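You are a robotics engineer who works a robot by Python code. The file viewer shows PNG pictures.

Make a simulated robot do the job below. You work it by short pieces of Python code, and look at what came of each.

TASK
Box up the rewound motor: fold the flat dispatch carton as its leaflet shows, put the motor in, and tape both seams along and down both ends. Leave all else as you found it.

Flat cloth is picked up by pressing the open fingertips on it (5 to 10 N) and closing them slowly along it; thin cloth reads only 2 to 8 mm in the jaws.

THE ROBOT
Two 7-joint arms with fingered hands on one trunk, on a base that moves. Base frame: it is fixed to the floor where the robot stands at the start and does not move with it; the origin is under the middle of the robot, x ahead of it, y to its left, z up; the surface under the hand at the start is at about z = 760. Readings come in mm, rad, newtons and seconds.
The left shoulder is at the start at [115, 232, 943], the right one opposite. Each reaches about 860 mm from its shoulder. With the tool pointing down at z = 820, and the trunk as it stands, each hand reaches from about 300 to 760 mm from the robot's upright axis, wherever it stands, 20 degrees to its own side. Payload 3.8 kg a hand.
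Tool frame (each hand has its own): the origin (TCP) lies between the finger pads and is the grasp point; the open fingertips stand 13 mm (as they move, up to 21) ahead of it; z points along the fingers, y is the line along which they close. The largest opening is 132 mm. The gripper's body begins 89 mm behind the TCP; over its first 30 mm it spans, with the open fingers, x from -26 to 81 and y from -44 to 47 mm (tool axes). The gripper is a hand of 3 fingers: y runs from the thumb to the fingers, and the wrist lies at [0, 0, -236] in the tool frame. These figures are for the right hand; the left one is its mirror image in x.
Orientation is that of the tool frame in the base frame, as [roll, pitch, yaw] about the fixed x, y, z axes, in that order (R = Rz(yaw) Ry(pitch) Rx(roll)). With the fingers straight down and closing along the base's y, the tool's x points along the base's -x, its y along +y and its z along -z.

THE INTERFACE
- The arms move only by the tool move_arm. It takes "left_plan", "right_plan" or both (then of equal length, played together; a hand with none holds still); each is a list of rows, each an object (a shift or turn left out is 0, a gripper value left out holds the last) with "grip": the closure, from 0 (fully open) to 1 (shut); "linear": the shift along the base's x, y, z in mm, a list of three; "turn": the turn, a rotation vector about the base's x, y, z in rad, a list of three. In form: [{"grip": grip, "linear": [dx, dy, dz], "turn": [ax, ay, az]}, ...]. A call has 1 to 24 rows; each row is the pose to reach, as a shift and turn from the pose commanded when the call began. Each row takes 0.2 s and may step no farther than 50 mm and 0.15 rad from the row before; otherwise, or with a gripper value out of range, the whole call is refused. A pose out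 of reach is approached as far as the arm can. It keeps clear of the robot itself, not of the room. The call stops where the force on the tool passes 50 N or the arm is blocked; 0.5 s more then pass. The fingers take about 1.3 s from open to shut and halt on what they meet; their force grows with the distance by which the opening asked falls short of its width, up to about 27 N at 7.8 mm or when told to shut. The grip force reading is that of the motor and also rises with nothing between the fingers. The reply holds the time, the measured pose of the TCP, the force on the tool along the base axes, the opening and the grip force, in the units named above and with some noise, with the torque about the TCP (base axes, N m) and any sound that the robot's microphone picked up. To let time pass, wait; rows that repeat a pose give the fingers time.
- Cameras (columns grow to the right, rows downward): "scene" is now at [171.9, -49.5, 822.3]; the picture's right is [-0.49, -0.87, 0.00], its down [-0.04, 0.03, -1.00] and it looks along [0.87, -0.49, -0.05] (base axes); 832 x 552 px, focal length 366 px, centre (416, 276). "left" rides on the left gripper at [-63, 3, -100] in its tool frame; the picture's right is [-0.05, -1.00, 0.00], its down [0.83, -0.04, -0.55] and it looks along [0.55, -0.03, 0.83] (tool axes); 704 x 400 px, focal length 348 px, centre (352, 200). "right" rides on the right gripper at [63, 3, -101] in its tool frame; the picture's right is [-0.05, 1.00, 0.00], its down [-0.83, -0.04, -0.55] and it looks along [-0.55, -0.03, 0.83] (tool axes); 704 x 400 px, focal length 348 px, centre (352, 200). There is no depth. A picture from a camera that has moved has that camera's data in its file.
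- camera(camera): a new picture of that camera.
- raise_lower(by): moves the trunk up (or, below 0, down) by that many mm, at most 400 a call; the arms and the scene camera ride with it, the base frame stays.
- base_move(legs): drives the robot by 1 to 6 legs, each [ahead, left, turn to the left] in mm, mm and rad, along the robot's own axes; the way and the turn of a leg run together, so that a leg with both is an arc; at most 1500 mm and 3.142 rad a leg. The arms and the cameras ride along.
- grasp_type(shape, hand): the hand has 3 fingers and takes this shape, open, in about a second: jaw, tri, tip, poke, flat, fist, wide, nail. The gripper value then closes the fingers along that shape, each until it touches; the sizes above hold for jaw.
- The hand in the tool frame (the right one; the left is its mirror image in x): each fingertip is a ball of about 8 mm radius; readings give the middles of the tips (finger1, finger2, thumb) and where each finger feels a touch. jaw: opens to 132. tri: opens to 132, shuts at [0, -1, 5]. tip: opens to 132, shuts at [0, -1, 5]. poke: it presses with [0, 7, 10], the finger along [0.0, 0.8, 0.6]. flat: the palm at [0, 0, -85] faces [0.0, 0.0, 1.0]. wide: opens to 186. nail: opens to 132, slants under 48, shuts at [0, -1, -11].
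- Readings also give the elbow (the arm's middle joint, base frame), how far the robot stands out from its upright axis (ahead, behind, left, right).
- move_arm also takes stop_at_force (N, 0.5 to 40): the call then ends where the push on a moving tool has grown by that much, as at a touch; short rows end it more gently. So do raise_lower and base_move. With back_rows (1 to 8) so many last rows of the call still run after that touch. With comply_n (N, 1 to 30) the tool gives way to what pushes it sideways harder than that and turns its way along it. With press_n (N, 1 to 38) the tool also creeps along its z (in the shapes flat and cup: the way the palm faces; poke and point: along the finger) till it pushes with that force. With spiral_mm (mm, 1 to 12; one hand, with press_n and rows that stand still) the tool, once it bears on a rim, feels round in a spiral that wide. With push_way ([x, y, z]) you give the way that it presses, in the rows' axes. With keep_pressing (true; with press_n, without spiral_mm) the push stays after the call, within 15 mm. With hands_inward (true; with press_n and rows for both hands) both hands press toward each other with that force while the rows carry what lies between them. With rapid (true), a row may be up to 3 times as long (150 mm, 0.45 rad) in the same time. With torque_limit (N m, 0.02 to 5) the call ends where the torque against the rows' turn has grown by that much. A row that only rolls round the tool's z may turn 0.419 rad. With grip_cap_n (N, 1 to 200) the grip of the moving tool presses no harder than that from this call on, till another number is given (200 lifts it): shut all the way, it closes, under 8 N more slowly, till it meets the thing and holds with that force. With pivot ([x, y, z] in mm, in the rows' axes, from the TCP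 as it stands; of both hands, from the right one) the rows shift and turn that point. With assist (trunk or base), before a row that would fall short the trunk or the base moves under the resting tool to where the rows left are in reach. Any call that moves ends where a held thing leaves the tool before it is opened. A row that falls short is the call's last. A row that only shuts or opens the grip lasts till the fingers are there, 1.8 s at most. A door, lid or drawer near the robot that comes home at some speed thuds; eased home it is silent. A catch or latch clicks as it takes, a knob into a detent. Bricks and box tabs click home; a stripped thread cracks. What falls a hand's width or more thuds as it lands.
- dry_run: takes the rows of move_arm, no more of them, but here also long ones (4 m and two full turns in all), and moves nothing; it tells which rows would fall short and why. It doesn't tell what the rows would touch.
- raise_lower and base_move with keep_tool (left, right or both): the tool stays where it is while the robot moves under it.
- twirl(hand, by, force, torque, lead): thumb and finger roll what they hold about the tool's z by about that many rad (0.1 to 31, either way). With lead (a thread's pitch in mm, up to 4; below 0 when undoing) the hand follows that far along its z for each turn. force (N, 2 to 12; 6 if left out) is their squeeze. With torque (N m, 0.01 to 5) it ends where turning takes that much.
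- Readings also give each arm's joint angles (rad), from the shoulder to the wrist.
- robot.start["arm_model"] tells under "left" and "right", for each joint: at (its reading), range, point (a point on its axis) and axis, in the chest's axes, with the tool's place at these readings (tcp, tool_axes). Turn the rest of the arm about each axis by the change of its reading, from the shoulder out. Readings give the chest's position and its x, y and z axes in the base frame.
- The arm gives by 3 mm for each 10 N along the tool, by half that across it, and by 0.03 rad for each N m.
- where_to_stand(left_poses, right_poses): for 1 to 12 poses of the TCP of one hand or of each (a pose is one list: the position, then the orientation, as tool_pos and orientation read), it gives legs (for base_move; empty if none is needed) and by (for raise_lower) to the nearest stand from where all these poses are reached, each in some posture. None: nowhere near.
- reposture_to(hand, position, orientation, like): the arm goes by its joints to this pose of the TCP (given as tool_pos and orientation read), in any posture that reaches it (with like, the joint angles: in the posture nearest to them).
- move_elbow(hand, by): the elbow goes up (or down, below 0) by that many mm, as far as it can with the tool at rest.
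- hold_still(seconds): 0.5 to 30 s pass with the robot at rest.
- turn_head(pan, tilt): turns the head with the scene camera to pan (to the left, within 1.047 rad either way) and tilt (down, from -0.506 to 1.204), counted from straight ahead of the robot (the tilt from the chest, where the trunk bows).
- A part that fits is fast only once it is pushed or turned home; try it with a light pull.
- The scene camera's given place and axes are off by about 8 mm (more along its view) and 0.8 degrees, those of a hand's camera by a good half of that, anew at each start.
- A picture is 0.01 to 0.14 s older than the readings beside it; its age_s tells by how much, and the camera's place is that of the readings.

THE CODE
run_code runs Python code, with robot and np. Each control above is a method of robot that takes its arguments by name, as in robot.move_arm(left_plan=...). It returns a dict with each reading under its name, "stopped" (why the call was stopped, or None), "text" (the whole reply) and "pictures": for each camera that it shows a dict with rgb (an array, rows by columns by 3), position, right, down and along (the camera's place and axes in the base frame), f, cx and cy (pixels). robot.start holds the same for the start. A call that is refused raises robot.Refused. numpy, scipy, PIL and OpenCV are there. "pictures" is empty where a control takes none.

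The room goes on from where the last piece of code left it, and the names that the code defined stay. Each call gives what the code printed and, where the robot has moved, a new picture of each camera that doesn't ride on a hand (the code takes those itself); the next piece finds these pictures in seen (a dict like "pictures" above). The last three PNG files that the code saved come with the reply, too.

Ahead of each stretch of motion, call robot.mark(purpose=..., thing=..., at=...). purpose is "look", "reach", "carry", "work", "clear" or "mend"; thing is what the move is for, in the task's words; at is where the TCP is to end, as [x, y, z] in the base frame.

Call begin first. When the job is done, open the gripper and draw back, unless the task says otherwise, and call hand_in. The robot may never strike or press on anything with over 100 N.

Request:
begin()

```text
The code runs in /workdir/runs/start0.
time_s: 0.0
left_tool_pos: [438.7, -4.5, 998.1]
left_orientation: [3.141, -0.001, -3.139]
left_force: [0.0, 0.0, -0.2]
left_torque: [-0.03, 0.01, 0.01]
left_gripper_width: 131.9
left_finger_force: 0.0
left_shape: jaw
left_fingertips: [[-12.4, 74.3, 5.4], [12.4, 74.5, 5.1], [0.3, -74.8, 4.0]]
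left_joint angles: [2.63, 0.73, -1.054, 1.489, -1.105, 2.011, -0.052]
left_elbow: [400.2, 260.2, 1094.2]
right_tool_pos: [272.7, -386.1, 959.0]
right_orientation: [3.141, 0.002, 3.141]
right_force: [0.5, 0.2, -0.4]
right_torque: [0.01, -0.01, 0.02]
right_gripper_width: 132.0
right_finger_force: 0.2
right_shape: jaw
right_fingertips: [[12.3, 74.0, 4.8], [-11.4, 74.2, 4.6], [0.0, -75.5, 4.1]]
right_joint angles: [-1.121, 1.581, 2.489, 2.122, -0.85, 2.011, 2.299]
right_elbow: [62.2, -543.8, 1051.4]
trunk travel left (down, up): [-225.0, 257.0]
robot x, y, heading: [2.2, 2.3, -0.005]
stands out: [526.0, 301.0, 327.0, 619.0]
chest position: [68.7, -0.1, 931.1]
chest axes: [[0.8015, 0.0, -0.598], [0.0, 1.0, 0.0], [0.598, 0.0, 0.8015]]
head pan, tilt: [-0.508, 0.051]
at 0 s; pictures: scene
```

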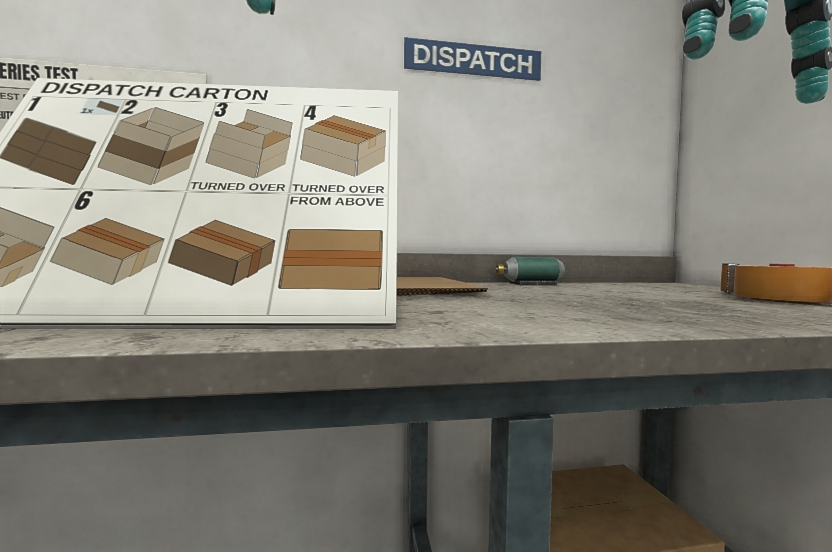

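```python
from PIL import Image
import json
print(robot.start.keys())
print(robot.start['arm_model'])
def save(p,name,scale=1):
    im=Image.fromarray(p['rgb'])
    if scale!=1: im=im.resize((int(im.width*scale),int(im.height*scale)),Image.LANCZOS)
    im.save(name)
P={}
for c in ['scene','left','right']:
    r=robot.camera(camera=c)
    p=r['pictures'][c]; P[c]=p
    print(c,{k:v for k,v in p.items() if k!='rgb'})
    save(p,c+'.png',2)
```

```text
dict_keys(['stopped', 'text', 'time_s', 'left_tool_pos', 'left_orientation', 'left_force', 'left_torque', 'left_gripper_width', 'left_finger_force', 'left_shape', 'left_fingertips', 'left_joint angles', 'left_elbow', 'right_tool_pos', 'right_orientation', 'right_force', 'right_torque', 'right_gripper_width', 'right_finger_force', 'right_shape', 'right_fingertips', 'right_joint angles', 'right_elbow', 'trunk travel left (down, up)', 'robot x, y, heading', 'stands out', 'chest position', 'chest axes', 'head pan, tilt', 'pictures', 'arm_model'])
{'left': {'at': [2.63073, 0.72955, -1.05505, 1.48877, -1.10549, 2.00992, -0.05236], 'range': [[-1.15192, 2.96706], [-0.40143, 2.56563], [-2.56563, 2.56563], [0.03491, 2.51327], [-2.86234, 2.86234], [-2.00713, 2.00713], [-3.00197, 3.00197]], 'point': [[20.0, 173.9, 0.0], [30.0, 231.6, 36.5], [73.0, 247.4, 121.7], [165.8, 257.1, 329.3], [159.0, 178.1, 389.7], [115.3, -4.8, 464.5], [148.2, -4.8, 420.5]], 'axis': [[0.0, -0.9553, -0.2955], [-0.8723, -0.1445, 0.4671], [-0.4445, -0.1635, -0.8807], [0.8593, -0.3556, -0.3677], [0.2158, 0.9037, -0.3698], [0.8001, 0.0535, 0.5975], [-0.5984, 0.0003, 0.8012]], 'slides': [False, False, False, False, False, False, False], 'tcp': [256.7, -4.8, 275.2], 'tool_axes': [[-0.8012, -0.0011, -0.5984], [-0.0007, 1.0, -0.0009], [0.5984, -0.0003, -0.8012]]}, 'right':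 {'at': [-1.12085, 1.58144, 2.48901, 2.12197, -0.84945, 2.00992, 2.29808], 'range': [[-1.15192, 2.96706], [-0.40143, 2.56563], [-2.56563, 2.56563], [0.03491, 2.51327], [-2.86234, 2.86234], [-2.00713, 2.00713], [-3.00197, 3.00197]], 'point': [[20.0, -173.9, 0.0], [1.6, -239.5, 11.0], [-23.2, -331.6, 26.9], [-75.9, -543.0, 93.0], [-52.3, -507.8, 183.3], [5.6, -386.1, 334.2], [38.6, -386.0, 290.1]], 'axis': [[0.0, -0.9553, 0.2955], [-0.435, 0.2661, 0.8602], [-0.2569, -0.9523, 0.1647], [-0.9498, 0.2803, 0.1389], [0.2865, 0.6016, 0.7457], [-0.533, 0.7468, -0.3977], [0.5987, 0.0008, -0.801]], 'slides': [False, False, False, False, False, False, False], 'tcp': [147.2, -385.9, 144.9], 'tool_axes': [[-0.801, -0.0003, -0.5987], [-0.0007, 1.0, 0.0005], [0.5987, 0.0008, -0.801]]}}
scene {'position': array([171.9, -49.5, 822.3]), 'right': array([-0.487 , -0.8734,  0.    ]), 'down': array([-0.0448,  0.025 , -0.9987]), 'along': array([ 0.8722, -0.4864, -0.0513]), 'f': 366.4, 'cx': 416.0, 'cy': 276.0, 'age_s': 0.029}
left {'position': array([ 5.0190e+02, -8.0000e-01,  1.0973e+03]), 'right': array([ 5.360e-02, -9.986e-01, -8.000e-04]), 'down': array([-0.8305, -0.045 ,  0.5552]), 'along': array([-0.5544, -0.0291, -0.8318]), 'f': 348.1, 'cx': 352.0, 'cy': 200.0, 'age_s': 0.047}
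right {'position': array([ 210. , -383.5, 1061.1]), 'right': array([0.0519, 0.9987, 0.0019]), 'down': array([ 0.8303, -0.0443,  0.5555]), 'along': array([ 0.5549, -0.0272, -0.8315]), 'f': 348.1, 'cx': 352.0, 'cy': 200.0, 'age_s': 0.055}
at 0 s; pictures: scene.png, left.png, right.png
```

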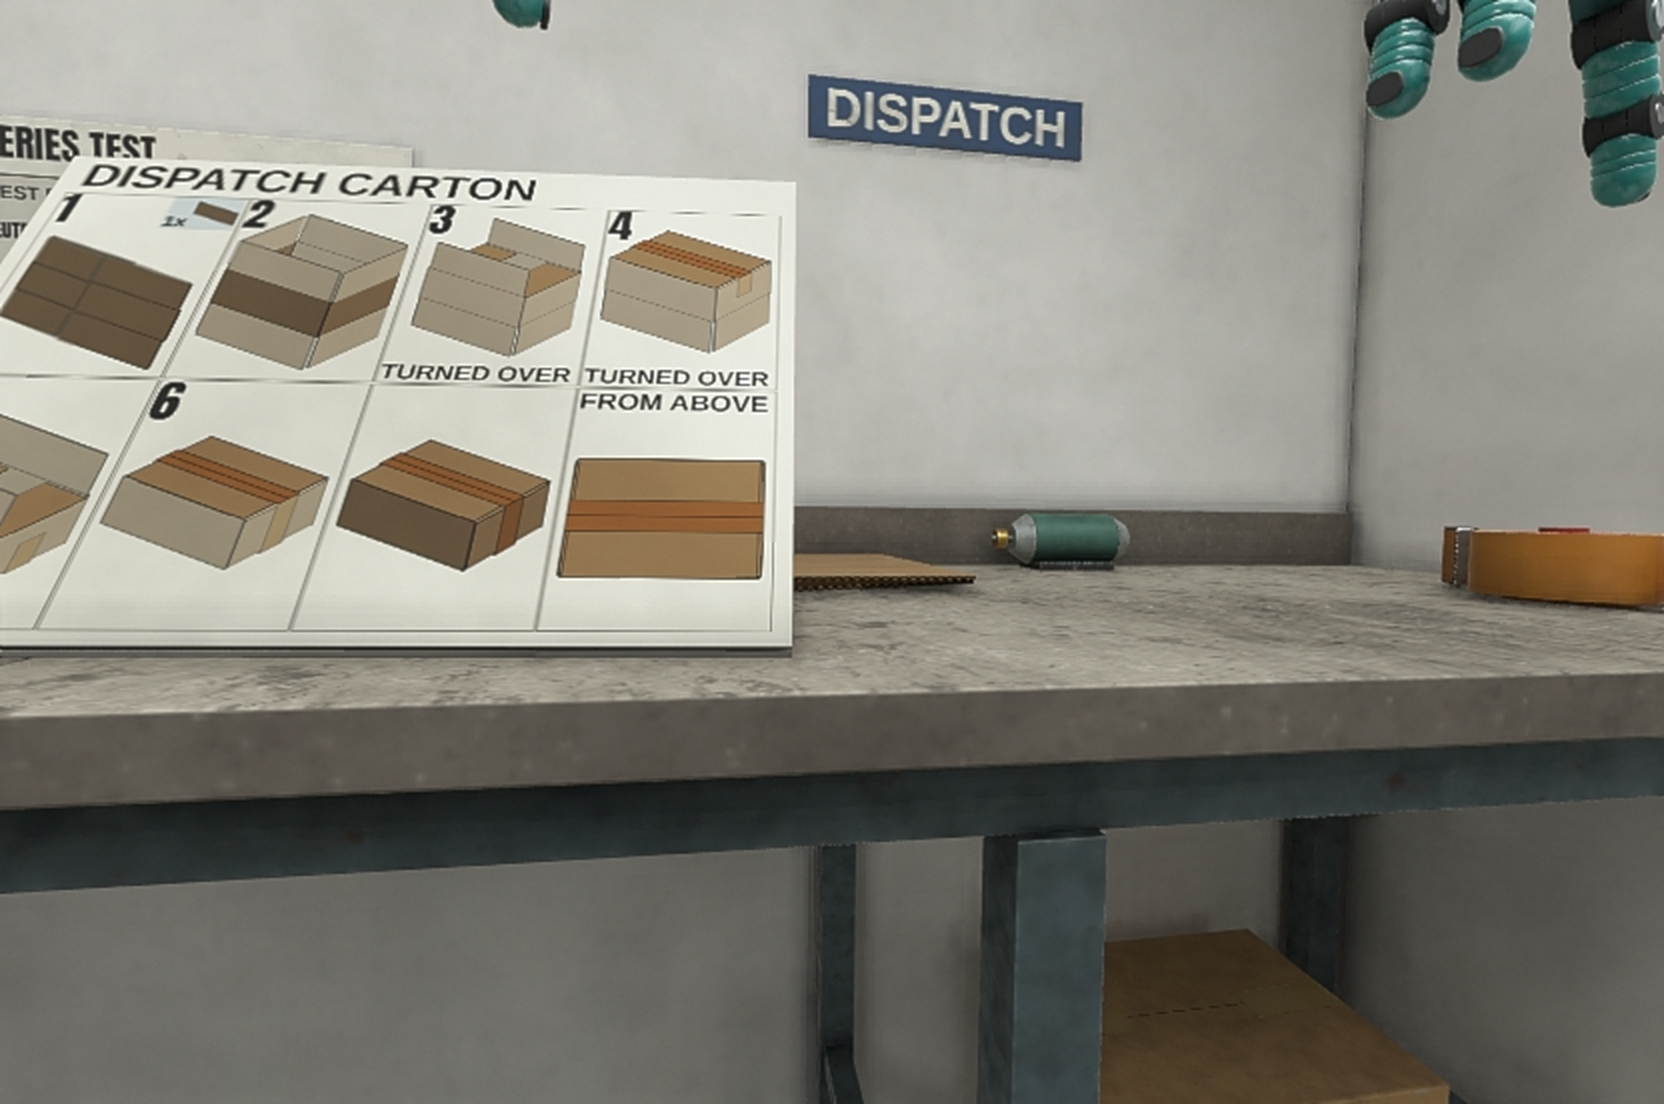

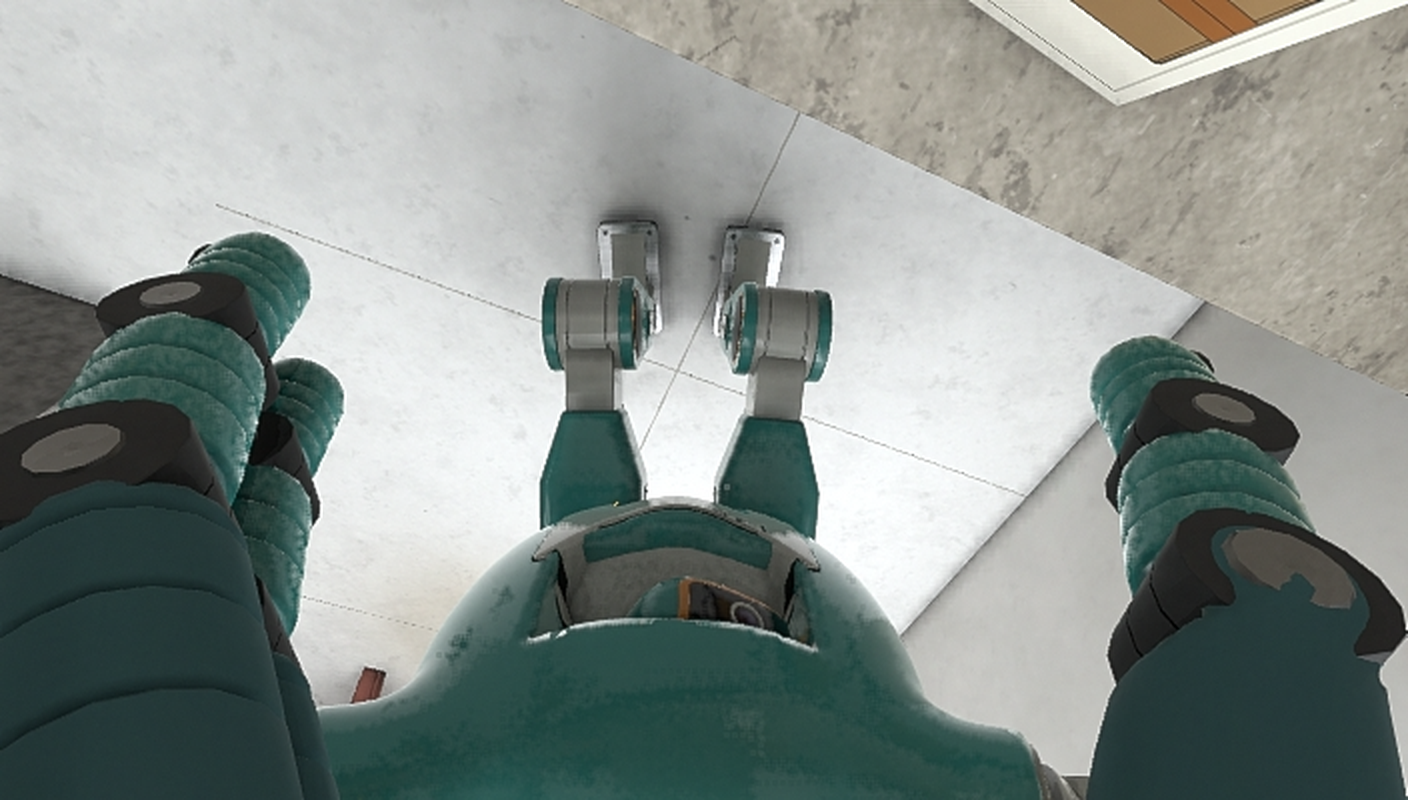

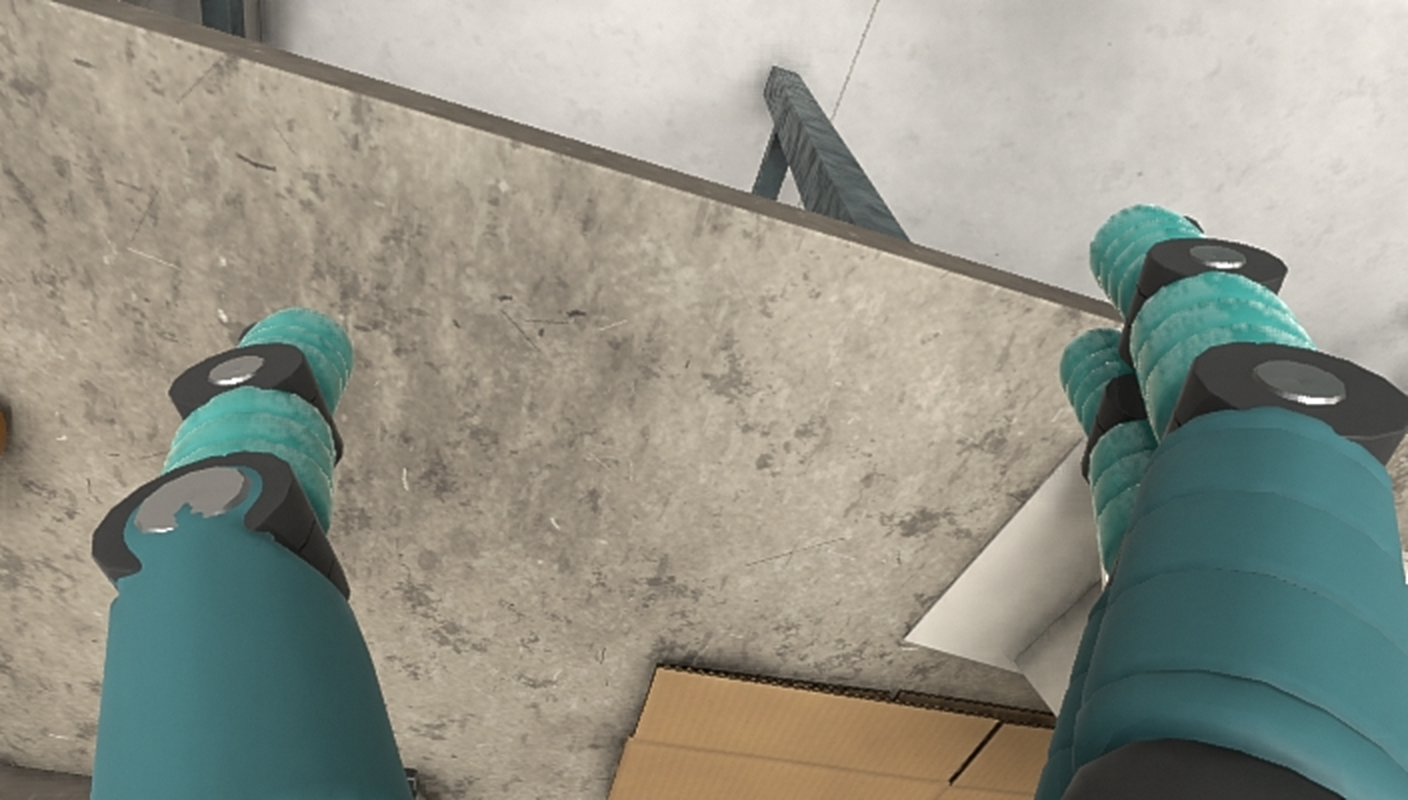

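```python
robot.mark(purpose="look",thing="leaflet")
r=robot.turn_head(pan=0.15,tilt=0.05)
print(r['text'])
p=robot.camera(camera='scene')['pictures']['scene']; P['s1']=p
print({k:v for k,v in p.items() if k!='rgb'})
save(p,'scene.png',2)
```

```text
time_s: 1.4
left_tool_pos: [438.7, -4.5, 998.1]
left_orientation: [3.141, -0.001, -3.139]
left_force: [0.8, -0.4, -0.8]
left_torque: [-0.01, 0.02, -0.02]
left_gripper_width: 131.9
left_finger_force: 0.0
left_shape: jaw
left_fingertips: [[-12.4, 74.3, 5.4], [12.4, 74.5, 5.1], [0.3, -74.8, 4.0]]
left_joint angles: [2.63, 0.73, -1.054, 1.489, -1.105, 2.011, -0.052]
left_elbow: [400.2, 260.2, 1094.2]
right_tool_pos: [272.7, -386.1, 959.0]
right_orientation: [3.141, 0.002, 3.141]
right_force: [0.4, -1.2, 0.9]
right_torque: [0.03, 0.03, -0.03]
right_gripper_width: 132.0
right_finger_force: 0.1
right_shape: jaw
right_fingertips: [[12.3, 74.0, 4.8], [-11.4, 74.2, 4.6], [0.0, -75.5, 4.1]]
right_joint angles: [-1.121, 1.581, 2.489, 2.122, -0.85, 2.011, 2.299]
right_elbow: [62.2, -543.8, 1051.4]
trunk travel left (down, up): [-225.0, 257.0]
robot x, y, heading: [2.2, 2.3, -0.005]
stands out: [526.0, 301.0, 327.0, 619.0]
chest position: [68.7, -0.1, 931.1]
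chest axes: [[0.8015, 0.0, -0.598], [0.0, 1.0, 0.0], [0.598, 0.0, 0.8015]]
head pan, tilt: [0.15, 0.398]
cut short: leg 1
{'position': array([184.3,  15.3, 786.5]), 'right': array([ 0.1496, -0.9888,  0.    ]), 'down': array([-0.3839, -0.0581, -0.9216]), 'along': array([ 0.9112,  0.1378, -0.3882]), 'f': 366.4, 'cx': 416.0, 'cy': 276.0, 'age_s': 0.04}
at 1 s; pictures: scene, scene.png
```

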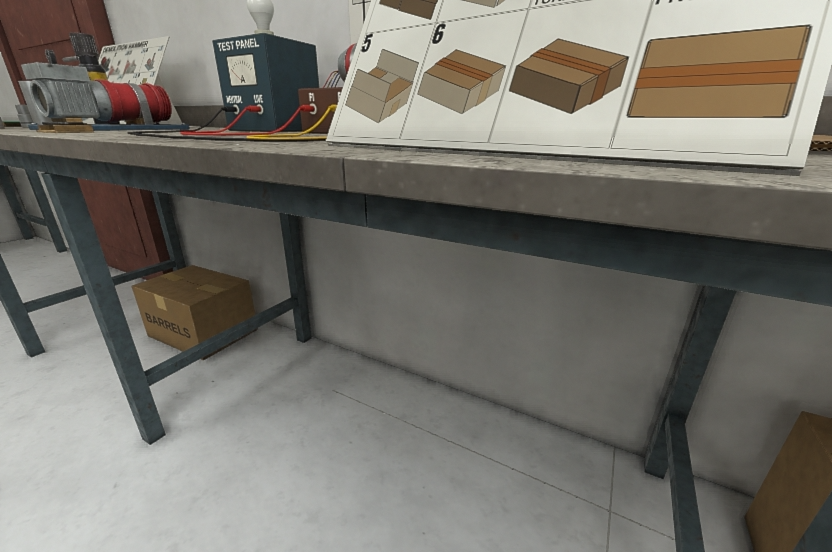

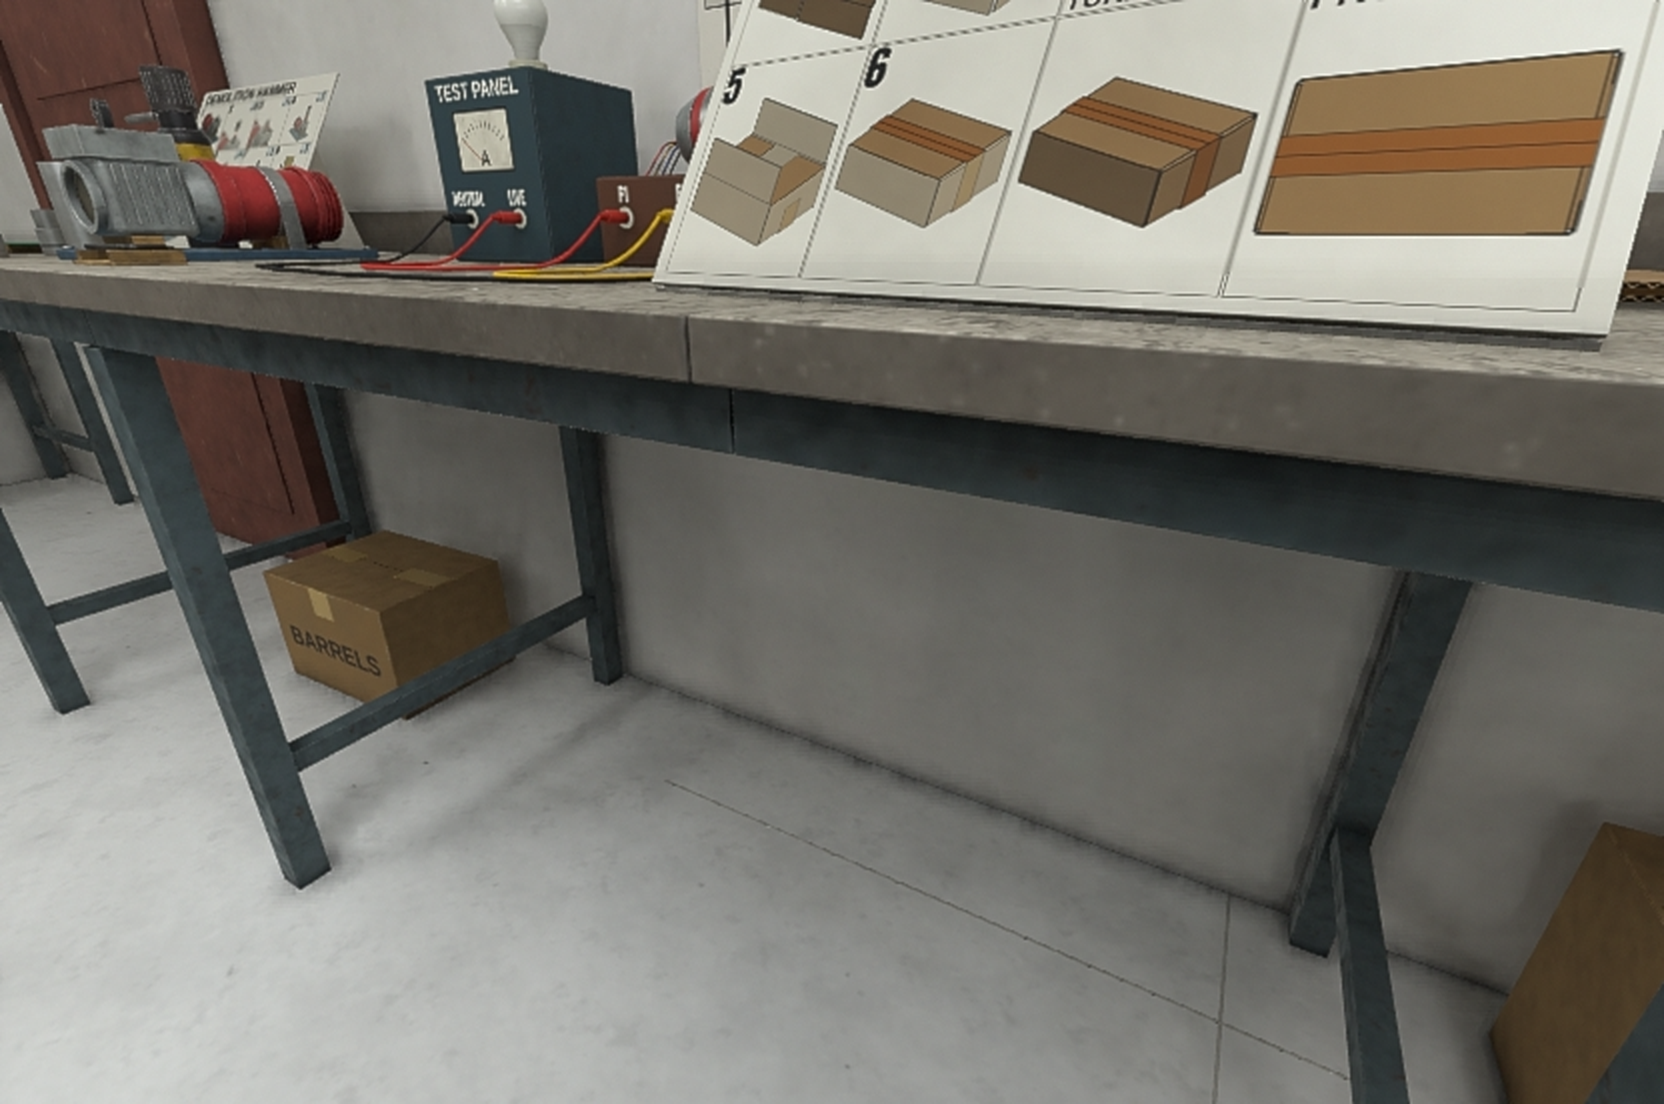

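```python
im=Image.fromarray(P['scene']['rgb']).crop((0,70,410,330)).resize((1640,1040),Image.LANCZOS); im.save('leaf1.png')
im=Image.fromarray(P['s1']['rgb']).crop((320,0,832,180)).resize((1792,630),Image.LANCZOS); im.save('leaf2.png')
robot.mark(purpose="look",thing="carton, motor and tape on the bench")
r=robot.raise_lower(by=255)
print(r['text'])
```

```text
time_s: 5.0
left_tool_pos: [442.1, -5.8, 1251.5]
left_orientation: [3.141, -0.003, -3.139]
left_force: [-0.1, -0.2, 0.4]
left_torque: [0.02, 0.0, 0.02]
left_gripper_width: 131.9
left_finger_force: 0.1
left_shape: jaw
left_fingertips: [[-12.4, 74.3, 5.4], [12.4, 74.5, 5.1], [0.3, -74.8, 4.0]]
left_joint angles: [2.15, 0.555, -1.108, 1.131, -1.211, 1.981, -0.396]
left_elbow: [310.5, 231.9, 1358.3]
right_tool_pos: [164.5, -386.2, 1303.3]
right_orientation: [3.135, 0.458, -3.141]
right_force: [0.8, -0.5, -0.7]
right_torque: [0.04, 0.01, 0.0]
right_gripper_width: 132.0
right_finger_force: 0.1
right_shape: jaw
right_fingertips: [[12.3, 74.0, 4.8], [-11.4, 74.2, 4.6], [0.0, -75.5, 4.1]]
right_joint angles: [-1.154, 1.627, 2.482, 2.093, -0.866, 2.021, 2.304]
right_elbow: [-59.5, -543.8, 1292.4]
trunk travel left (down, up): [-480.0, 2.0]
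robot x, y, heading: [2.4, 2.3, -0.005]
stands out: [529.0, 280.0, 311.0, 619.0]
chest position: [-13.6, 0.0, 1180.4]
chest axes: [[0.9899, 0.0001, -0.1417], [-0.0001, 1.0, -0.0001], [0.1417, 0.0001, 0.9899]]
head pan, tilt: [0.15, 0.4]
the right hand was carried 109.0 mm aside
at 5 s; pictures: scene, leaf1.png, leaf2.png
```

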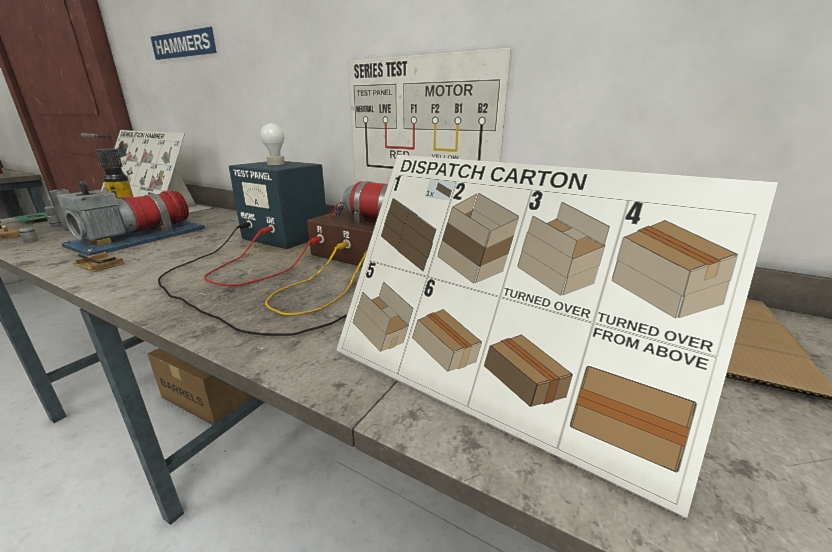

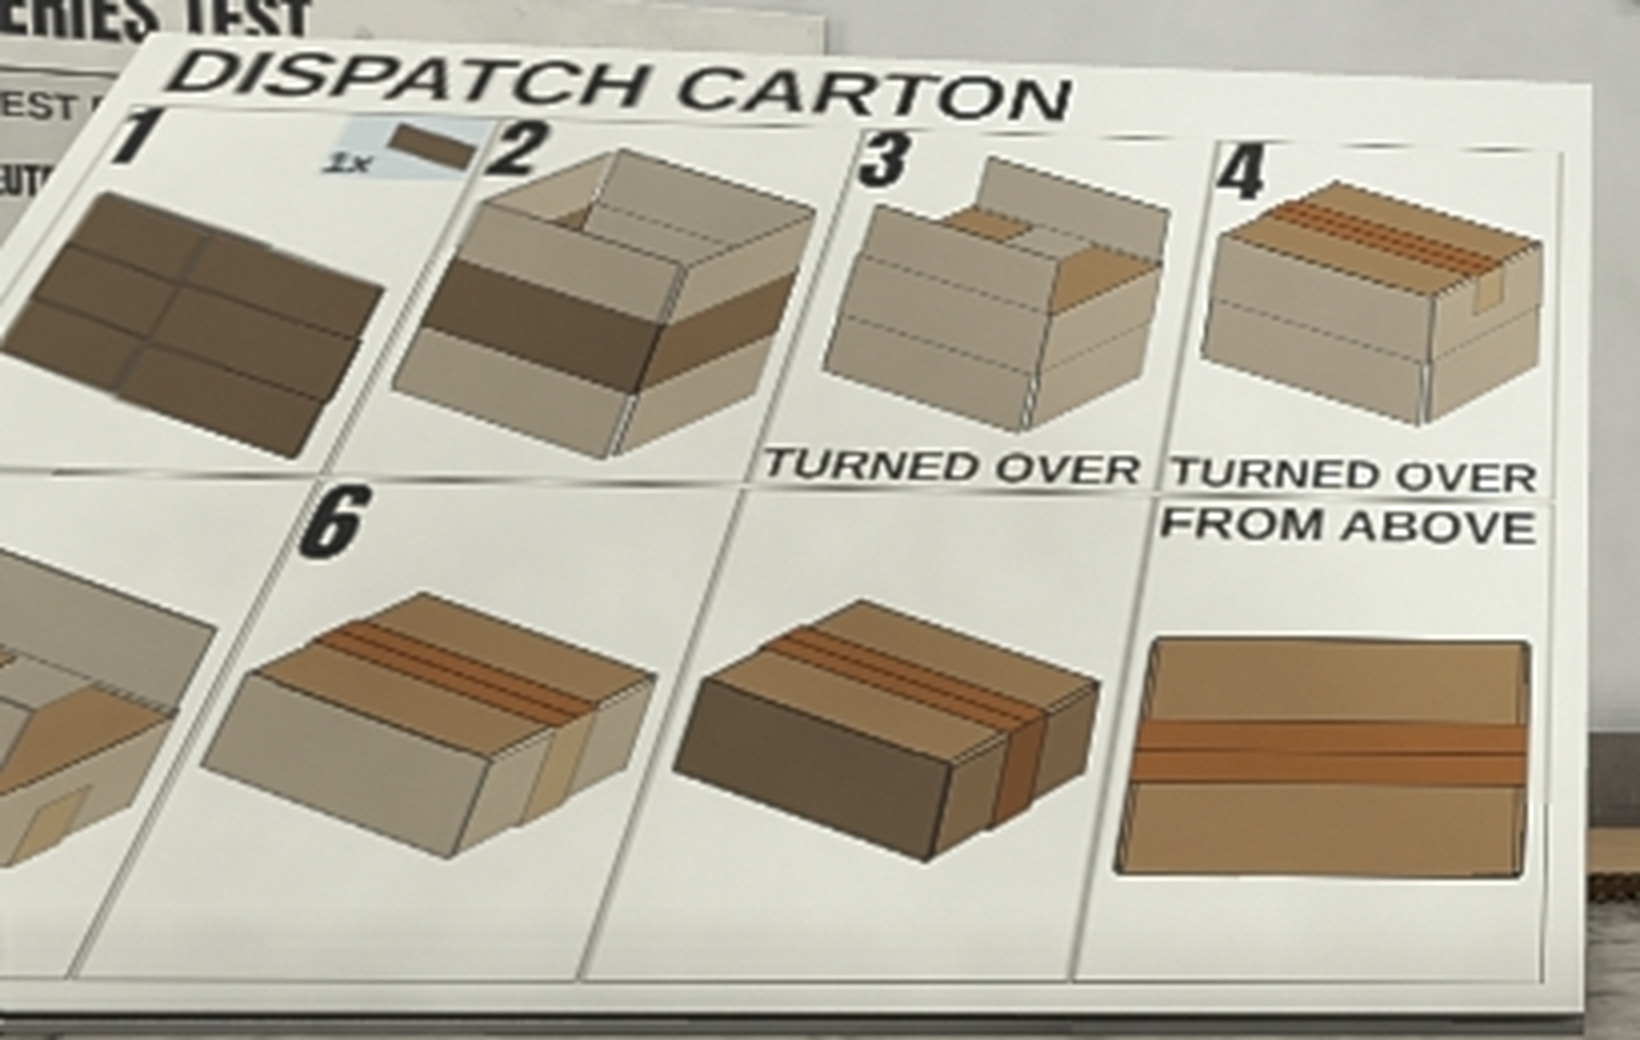

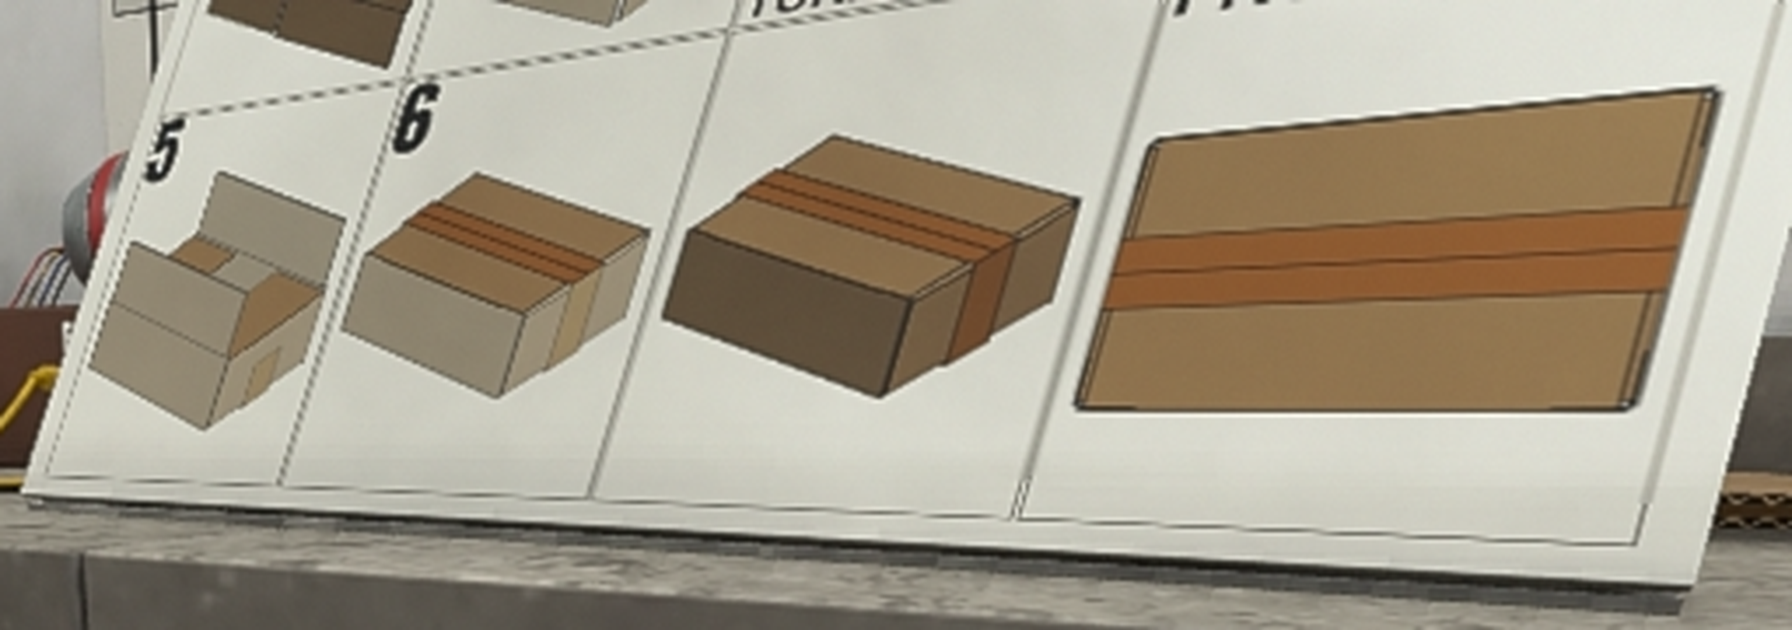

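```python
P['s2']=seen['scene']; print({k:v for k,v in seen['scene'].items() if k!='rgb'})
r=robot.turn_head(pan=-0.65,tilt=0.3)
print(r['head pan, tilt'], r['text'][-100:])
p=robot.camera(camera='scene')['pictures']['scene']; P['s3']=p
print({k:v for k,v in p.items() if k!='rgb'})
save(p,'scene.png',2)
for c in ['left','right']:
    p=robot.camera(camera=c)['pictures'][c]; P[c+'3']=p
    print(c,{k:v for k,v in p.items() if k!='rgb'})
    save(p,c+'.png',2)
```

```text
{'position': array([ 210.3,   15.4, 1070.2]), 'right': array([ 1.498e-01, -9.887e-01, -1.000e-04]), 'down': array([-0.3847, -0.0582, -0.9212]), 'along': array([ 0.9108,  0.138 , -0.3891]), 'f': 366.4, 'cx': 416.0, 'cy': 276.0, 'age_s': 0.028}
[-0.651, 0.3] axes: [[0.9901, 0.0, -0.1404], [0.0, 1.0, 0.0], [0.1404, 0.0, 0.9901]]
head pan, tilt: [-0.651, 0.3]
{'position': array([ 190.4,  -62.6, 1080.7]), 'right': array([-0.6059, -0.7956,  0.    ]), 'down': array([-0.2354,  0.1793, -0.9552]), 'along': array([ 0.7599, -0.5787, -0.2959]), 'f': 366.4, 'cx': 416.0, 'cy': 276.0, 'age_s': 0.03}
left {'position': array([ 5.0280e+02, -1.2000e+00,  1.3528e+03]), 'right': array([ 5.250e-02, -9.986e-01, -1.000e-04]), 'down': array([-0.8317, -0.0438,  0.5534]), 'along': array([-0.5526, -0.029 , -0.8329]), 'f': 348.1, 'cx': 352.0, 'cy': 200.0, 'age_s': 0.048}
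right {'position': array([  60.4, -383.1, 1366.2]), 'right': array([0.0457, 0.9985, 0.0276]), 'down': array([ 0.4966, -0.0467,  0.8668]), 'along': array([ 0.8667, -0.0259, -0.498 ]), 'f': 348.1, 'cx': 352.0, 'cy': 200.0, 'age_s': 0.023}
at 7 s; pictures: scene, scene.png, left.png, right.png
```

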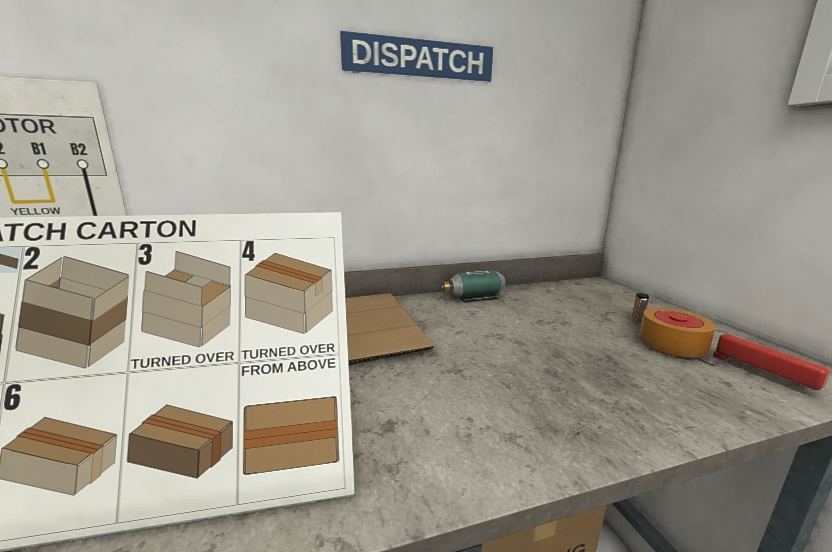

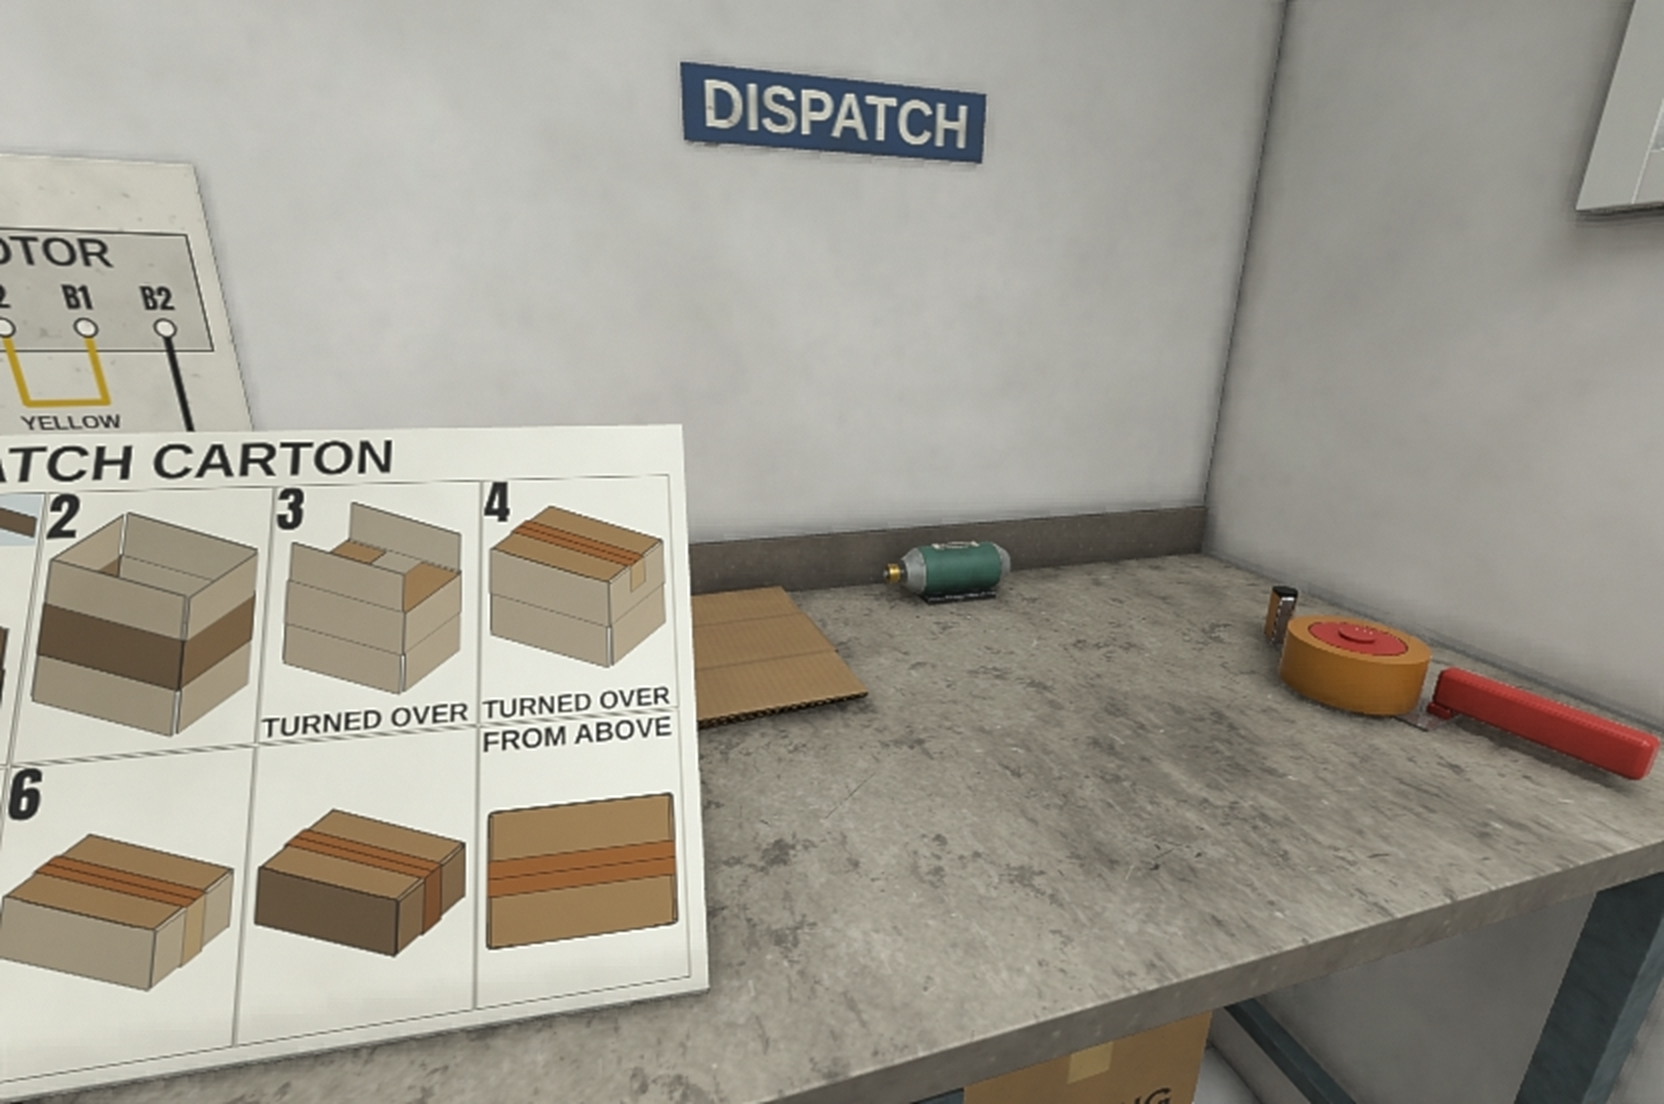

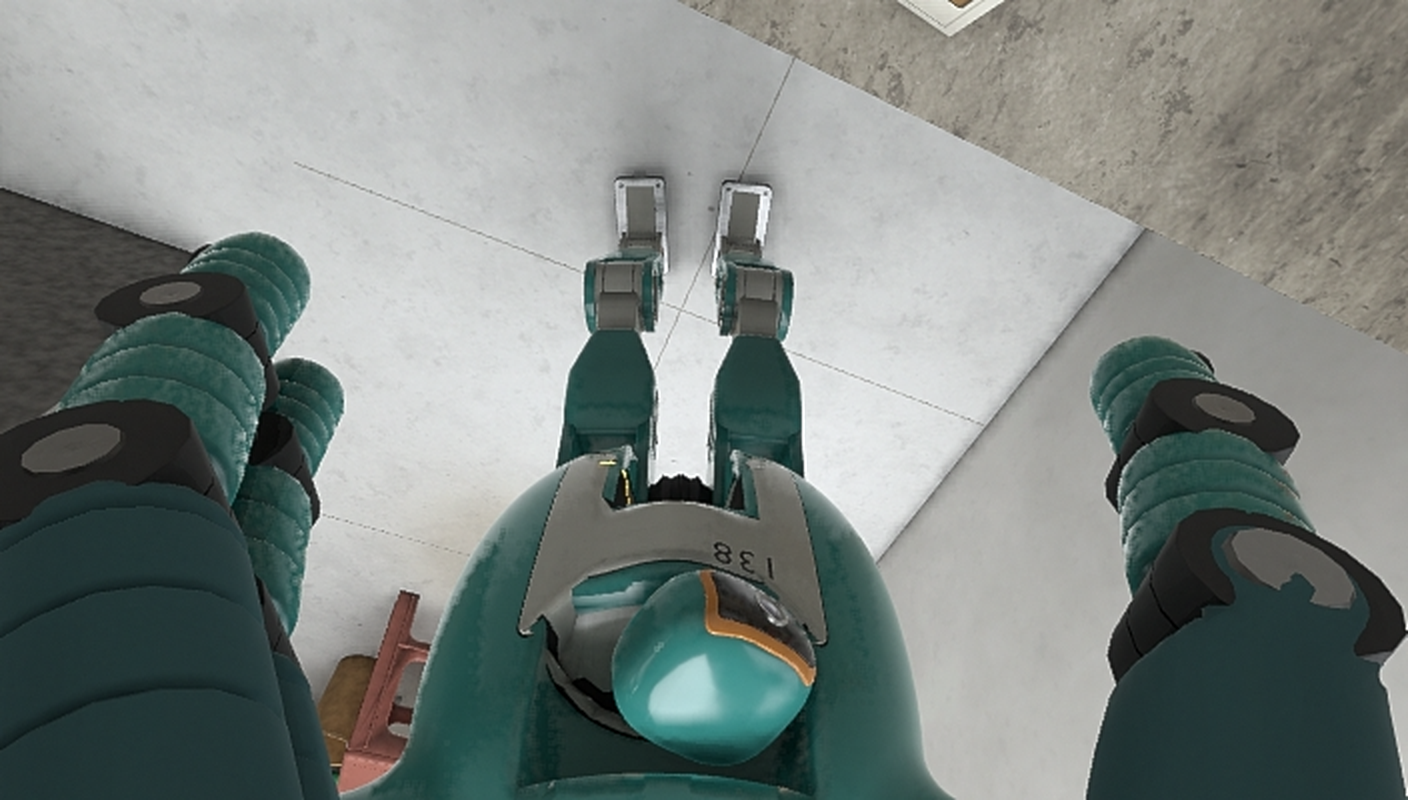

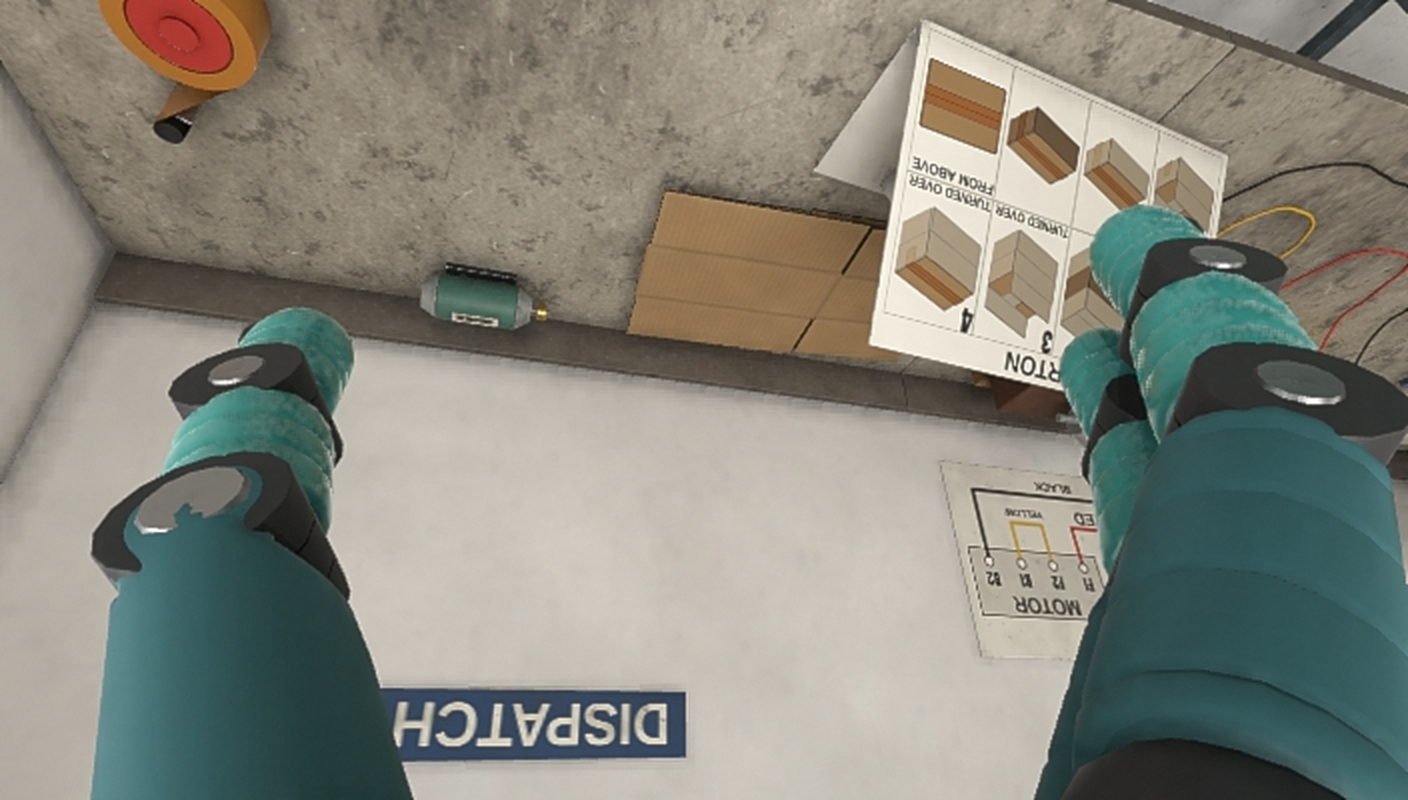

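```python
import cv2
from scipy.spatial.transform import Rotation as Rot
np.set_printoptions(precision=3,suppress=True,linewidth=160)
def ray(p,u,v):
    d=p['along']+p['right']*(u-p['cx'])/p['f']+p['down']*(v-p['cy'])/p['f']
    return np.array(p['position'],float), d/np.linalg.norm(d)
def hit(p,u,v,z=760):
    o,d=ray(p,u,v); return o+d*(z-o[2])/d[2]
def proj(p,X):
    X=np.asarray(X,float)-p['position']
    z=X@p['along']
    return np.stack([p['cx']+p['f']*(X@p['right'])/z,p['cy']+p['f']*(X@p['down'])/z],-1)
def tri(*obs):
    A=np.zeros((3,3));b=np.zeros(3);L=[]
    for p,u,v in obs:
        o,d=ray(p,u,v);M=np.eye(3)-np.outer(d,d);A+=M;b+=M@o;L.append((o,M))
    X=np.linalg.solve(A,b)
    return X,[round(float(np.linalg.norm(M@(X-o))),1) for o,M in L]
def top(p,x0,x1,y0,y1,z=760,s=1.0,name=None,grid=100):
    xs=np.arange(x1,x0,-1/s); ys=np.arange(y1,y0,-1/s)
    X,Y=np.meshgrid(xs,ys,indexing='ij')
    W=np.stack([X,Y,np.full_like(X,z)],-1)
    uv=proj(p,W).astype(np.float32)
    im=cv2.remap(p['rgb'],uv[...,0],uv[...,1],cv2.INTER_CUBIC)
    im[((W-p['position'])@p['along'])<=0]=0
    im=im.copy()
    if grid:
        for x in range(int(np.ceil(x0/grid))*grid,int(x1),grid):
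            r=int((x1-x)*s); im[r:r+1,::4]=(0,255,255); cv2.putText(im,str(x),(2,r-2),0,0.45,(0,0,255),1)
        for y in range(int(np.ceil(y0/grid))*grid,int(y1),grid):
            c=int((y1-y)*s); im[::4,c:c+1]=(0,255,255); cv2.putText(im,str(y),(c+2,12),0,0.45,(0,0,255),1)
    if name: Image.fromarray(im).save(name)
    return im
top(P['s3'],-100,1300,-1300,400,name='t1.png',s=0.8)
top(P['right3'],-100,1300,-1300,400,name='t2.png',s=0.8)
print(tri((P['s3'],433.5,347.5),(P['right3'],333,96),(P['right'],329,333),(P['scene'],487,289.5)))
```

```text
(array([ 626.027, -434.896,  769.325]), [3.8, 1.8, 4.1, 2.2])
at 7 s; pictures: t1.png, t2.png
```

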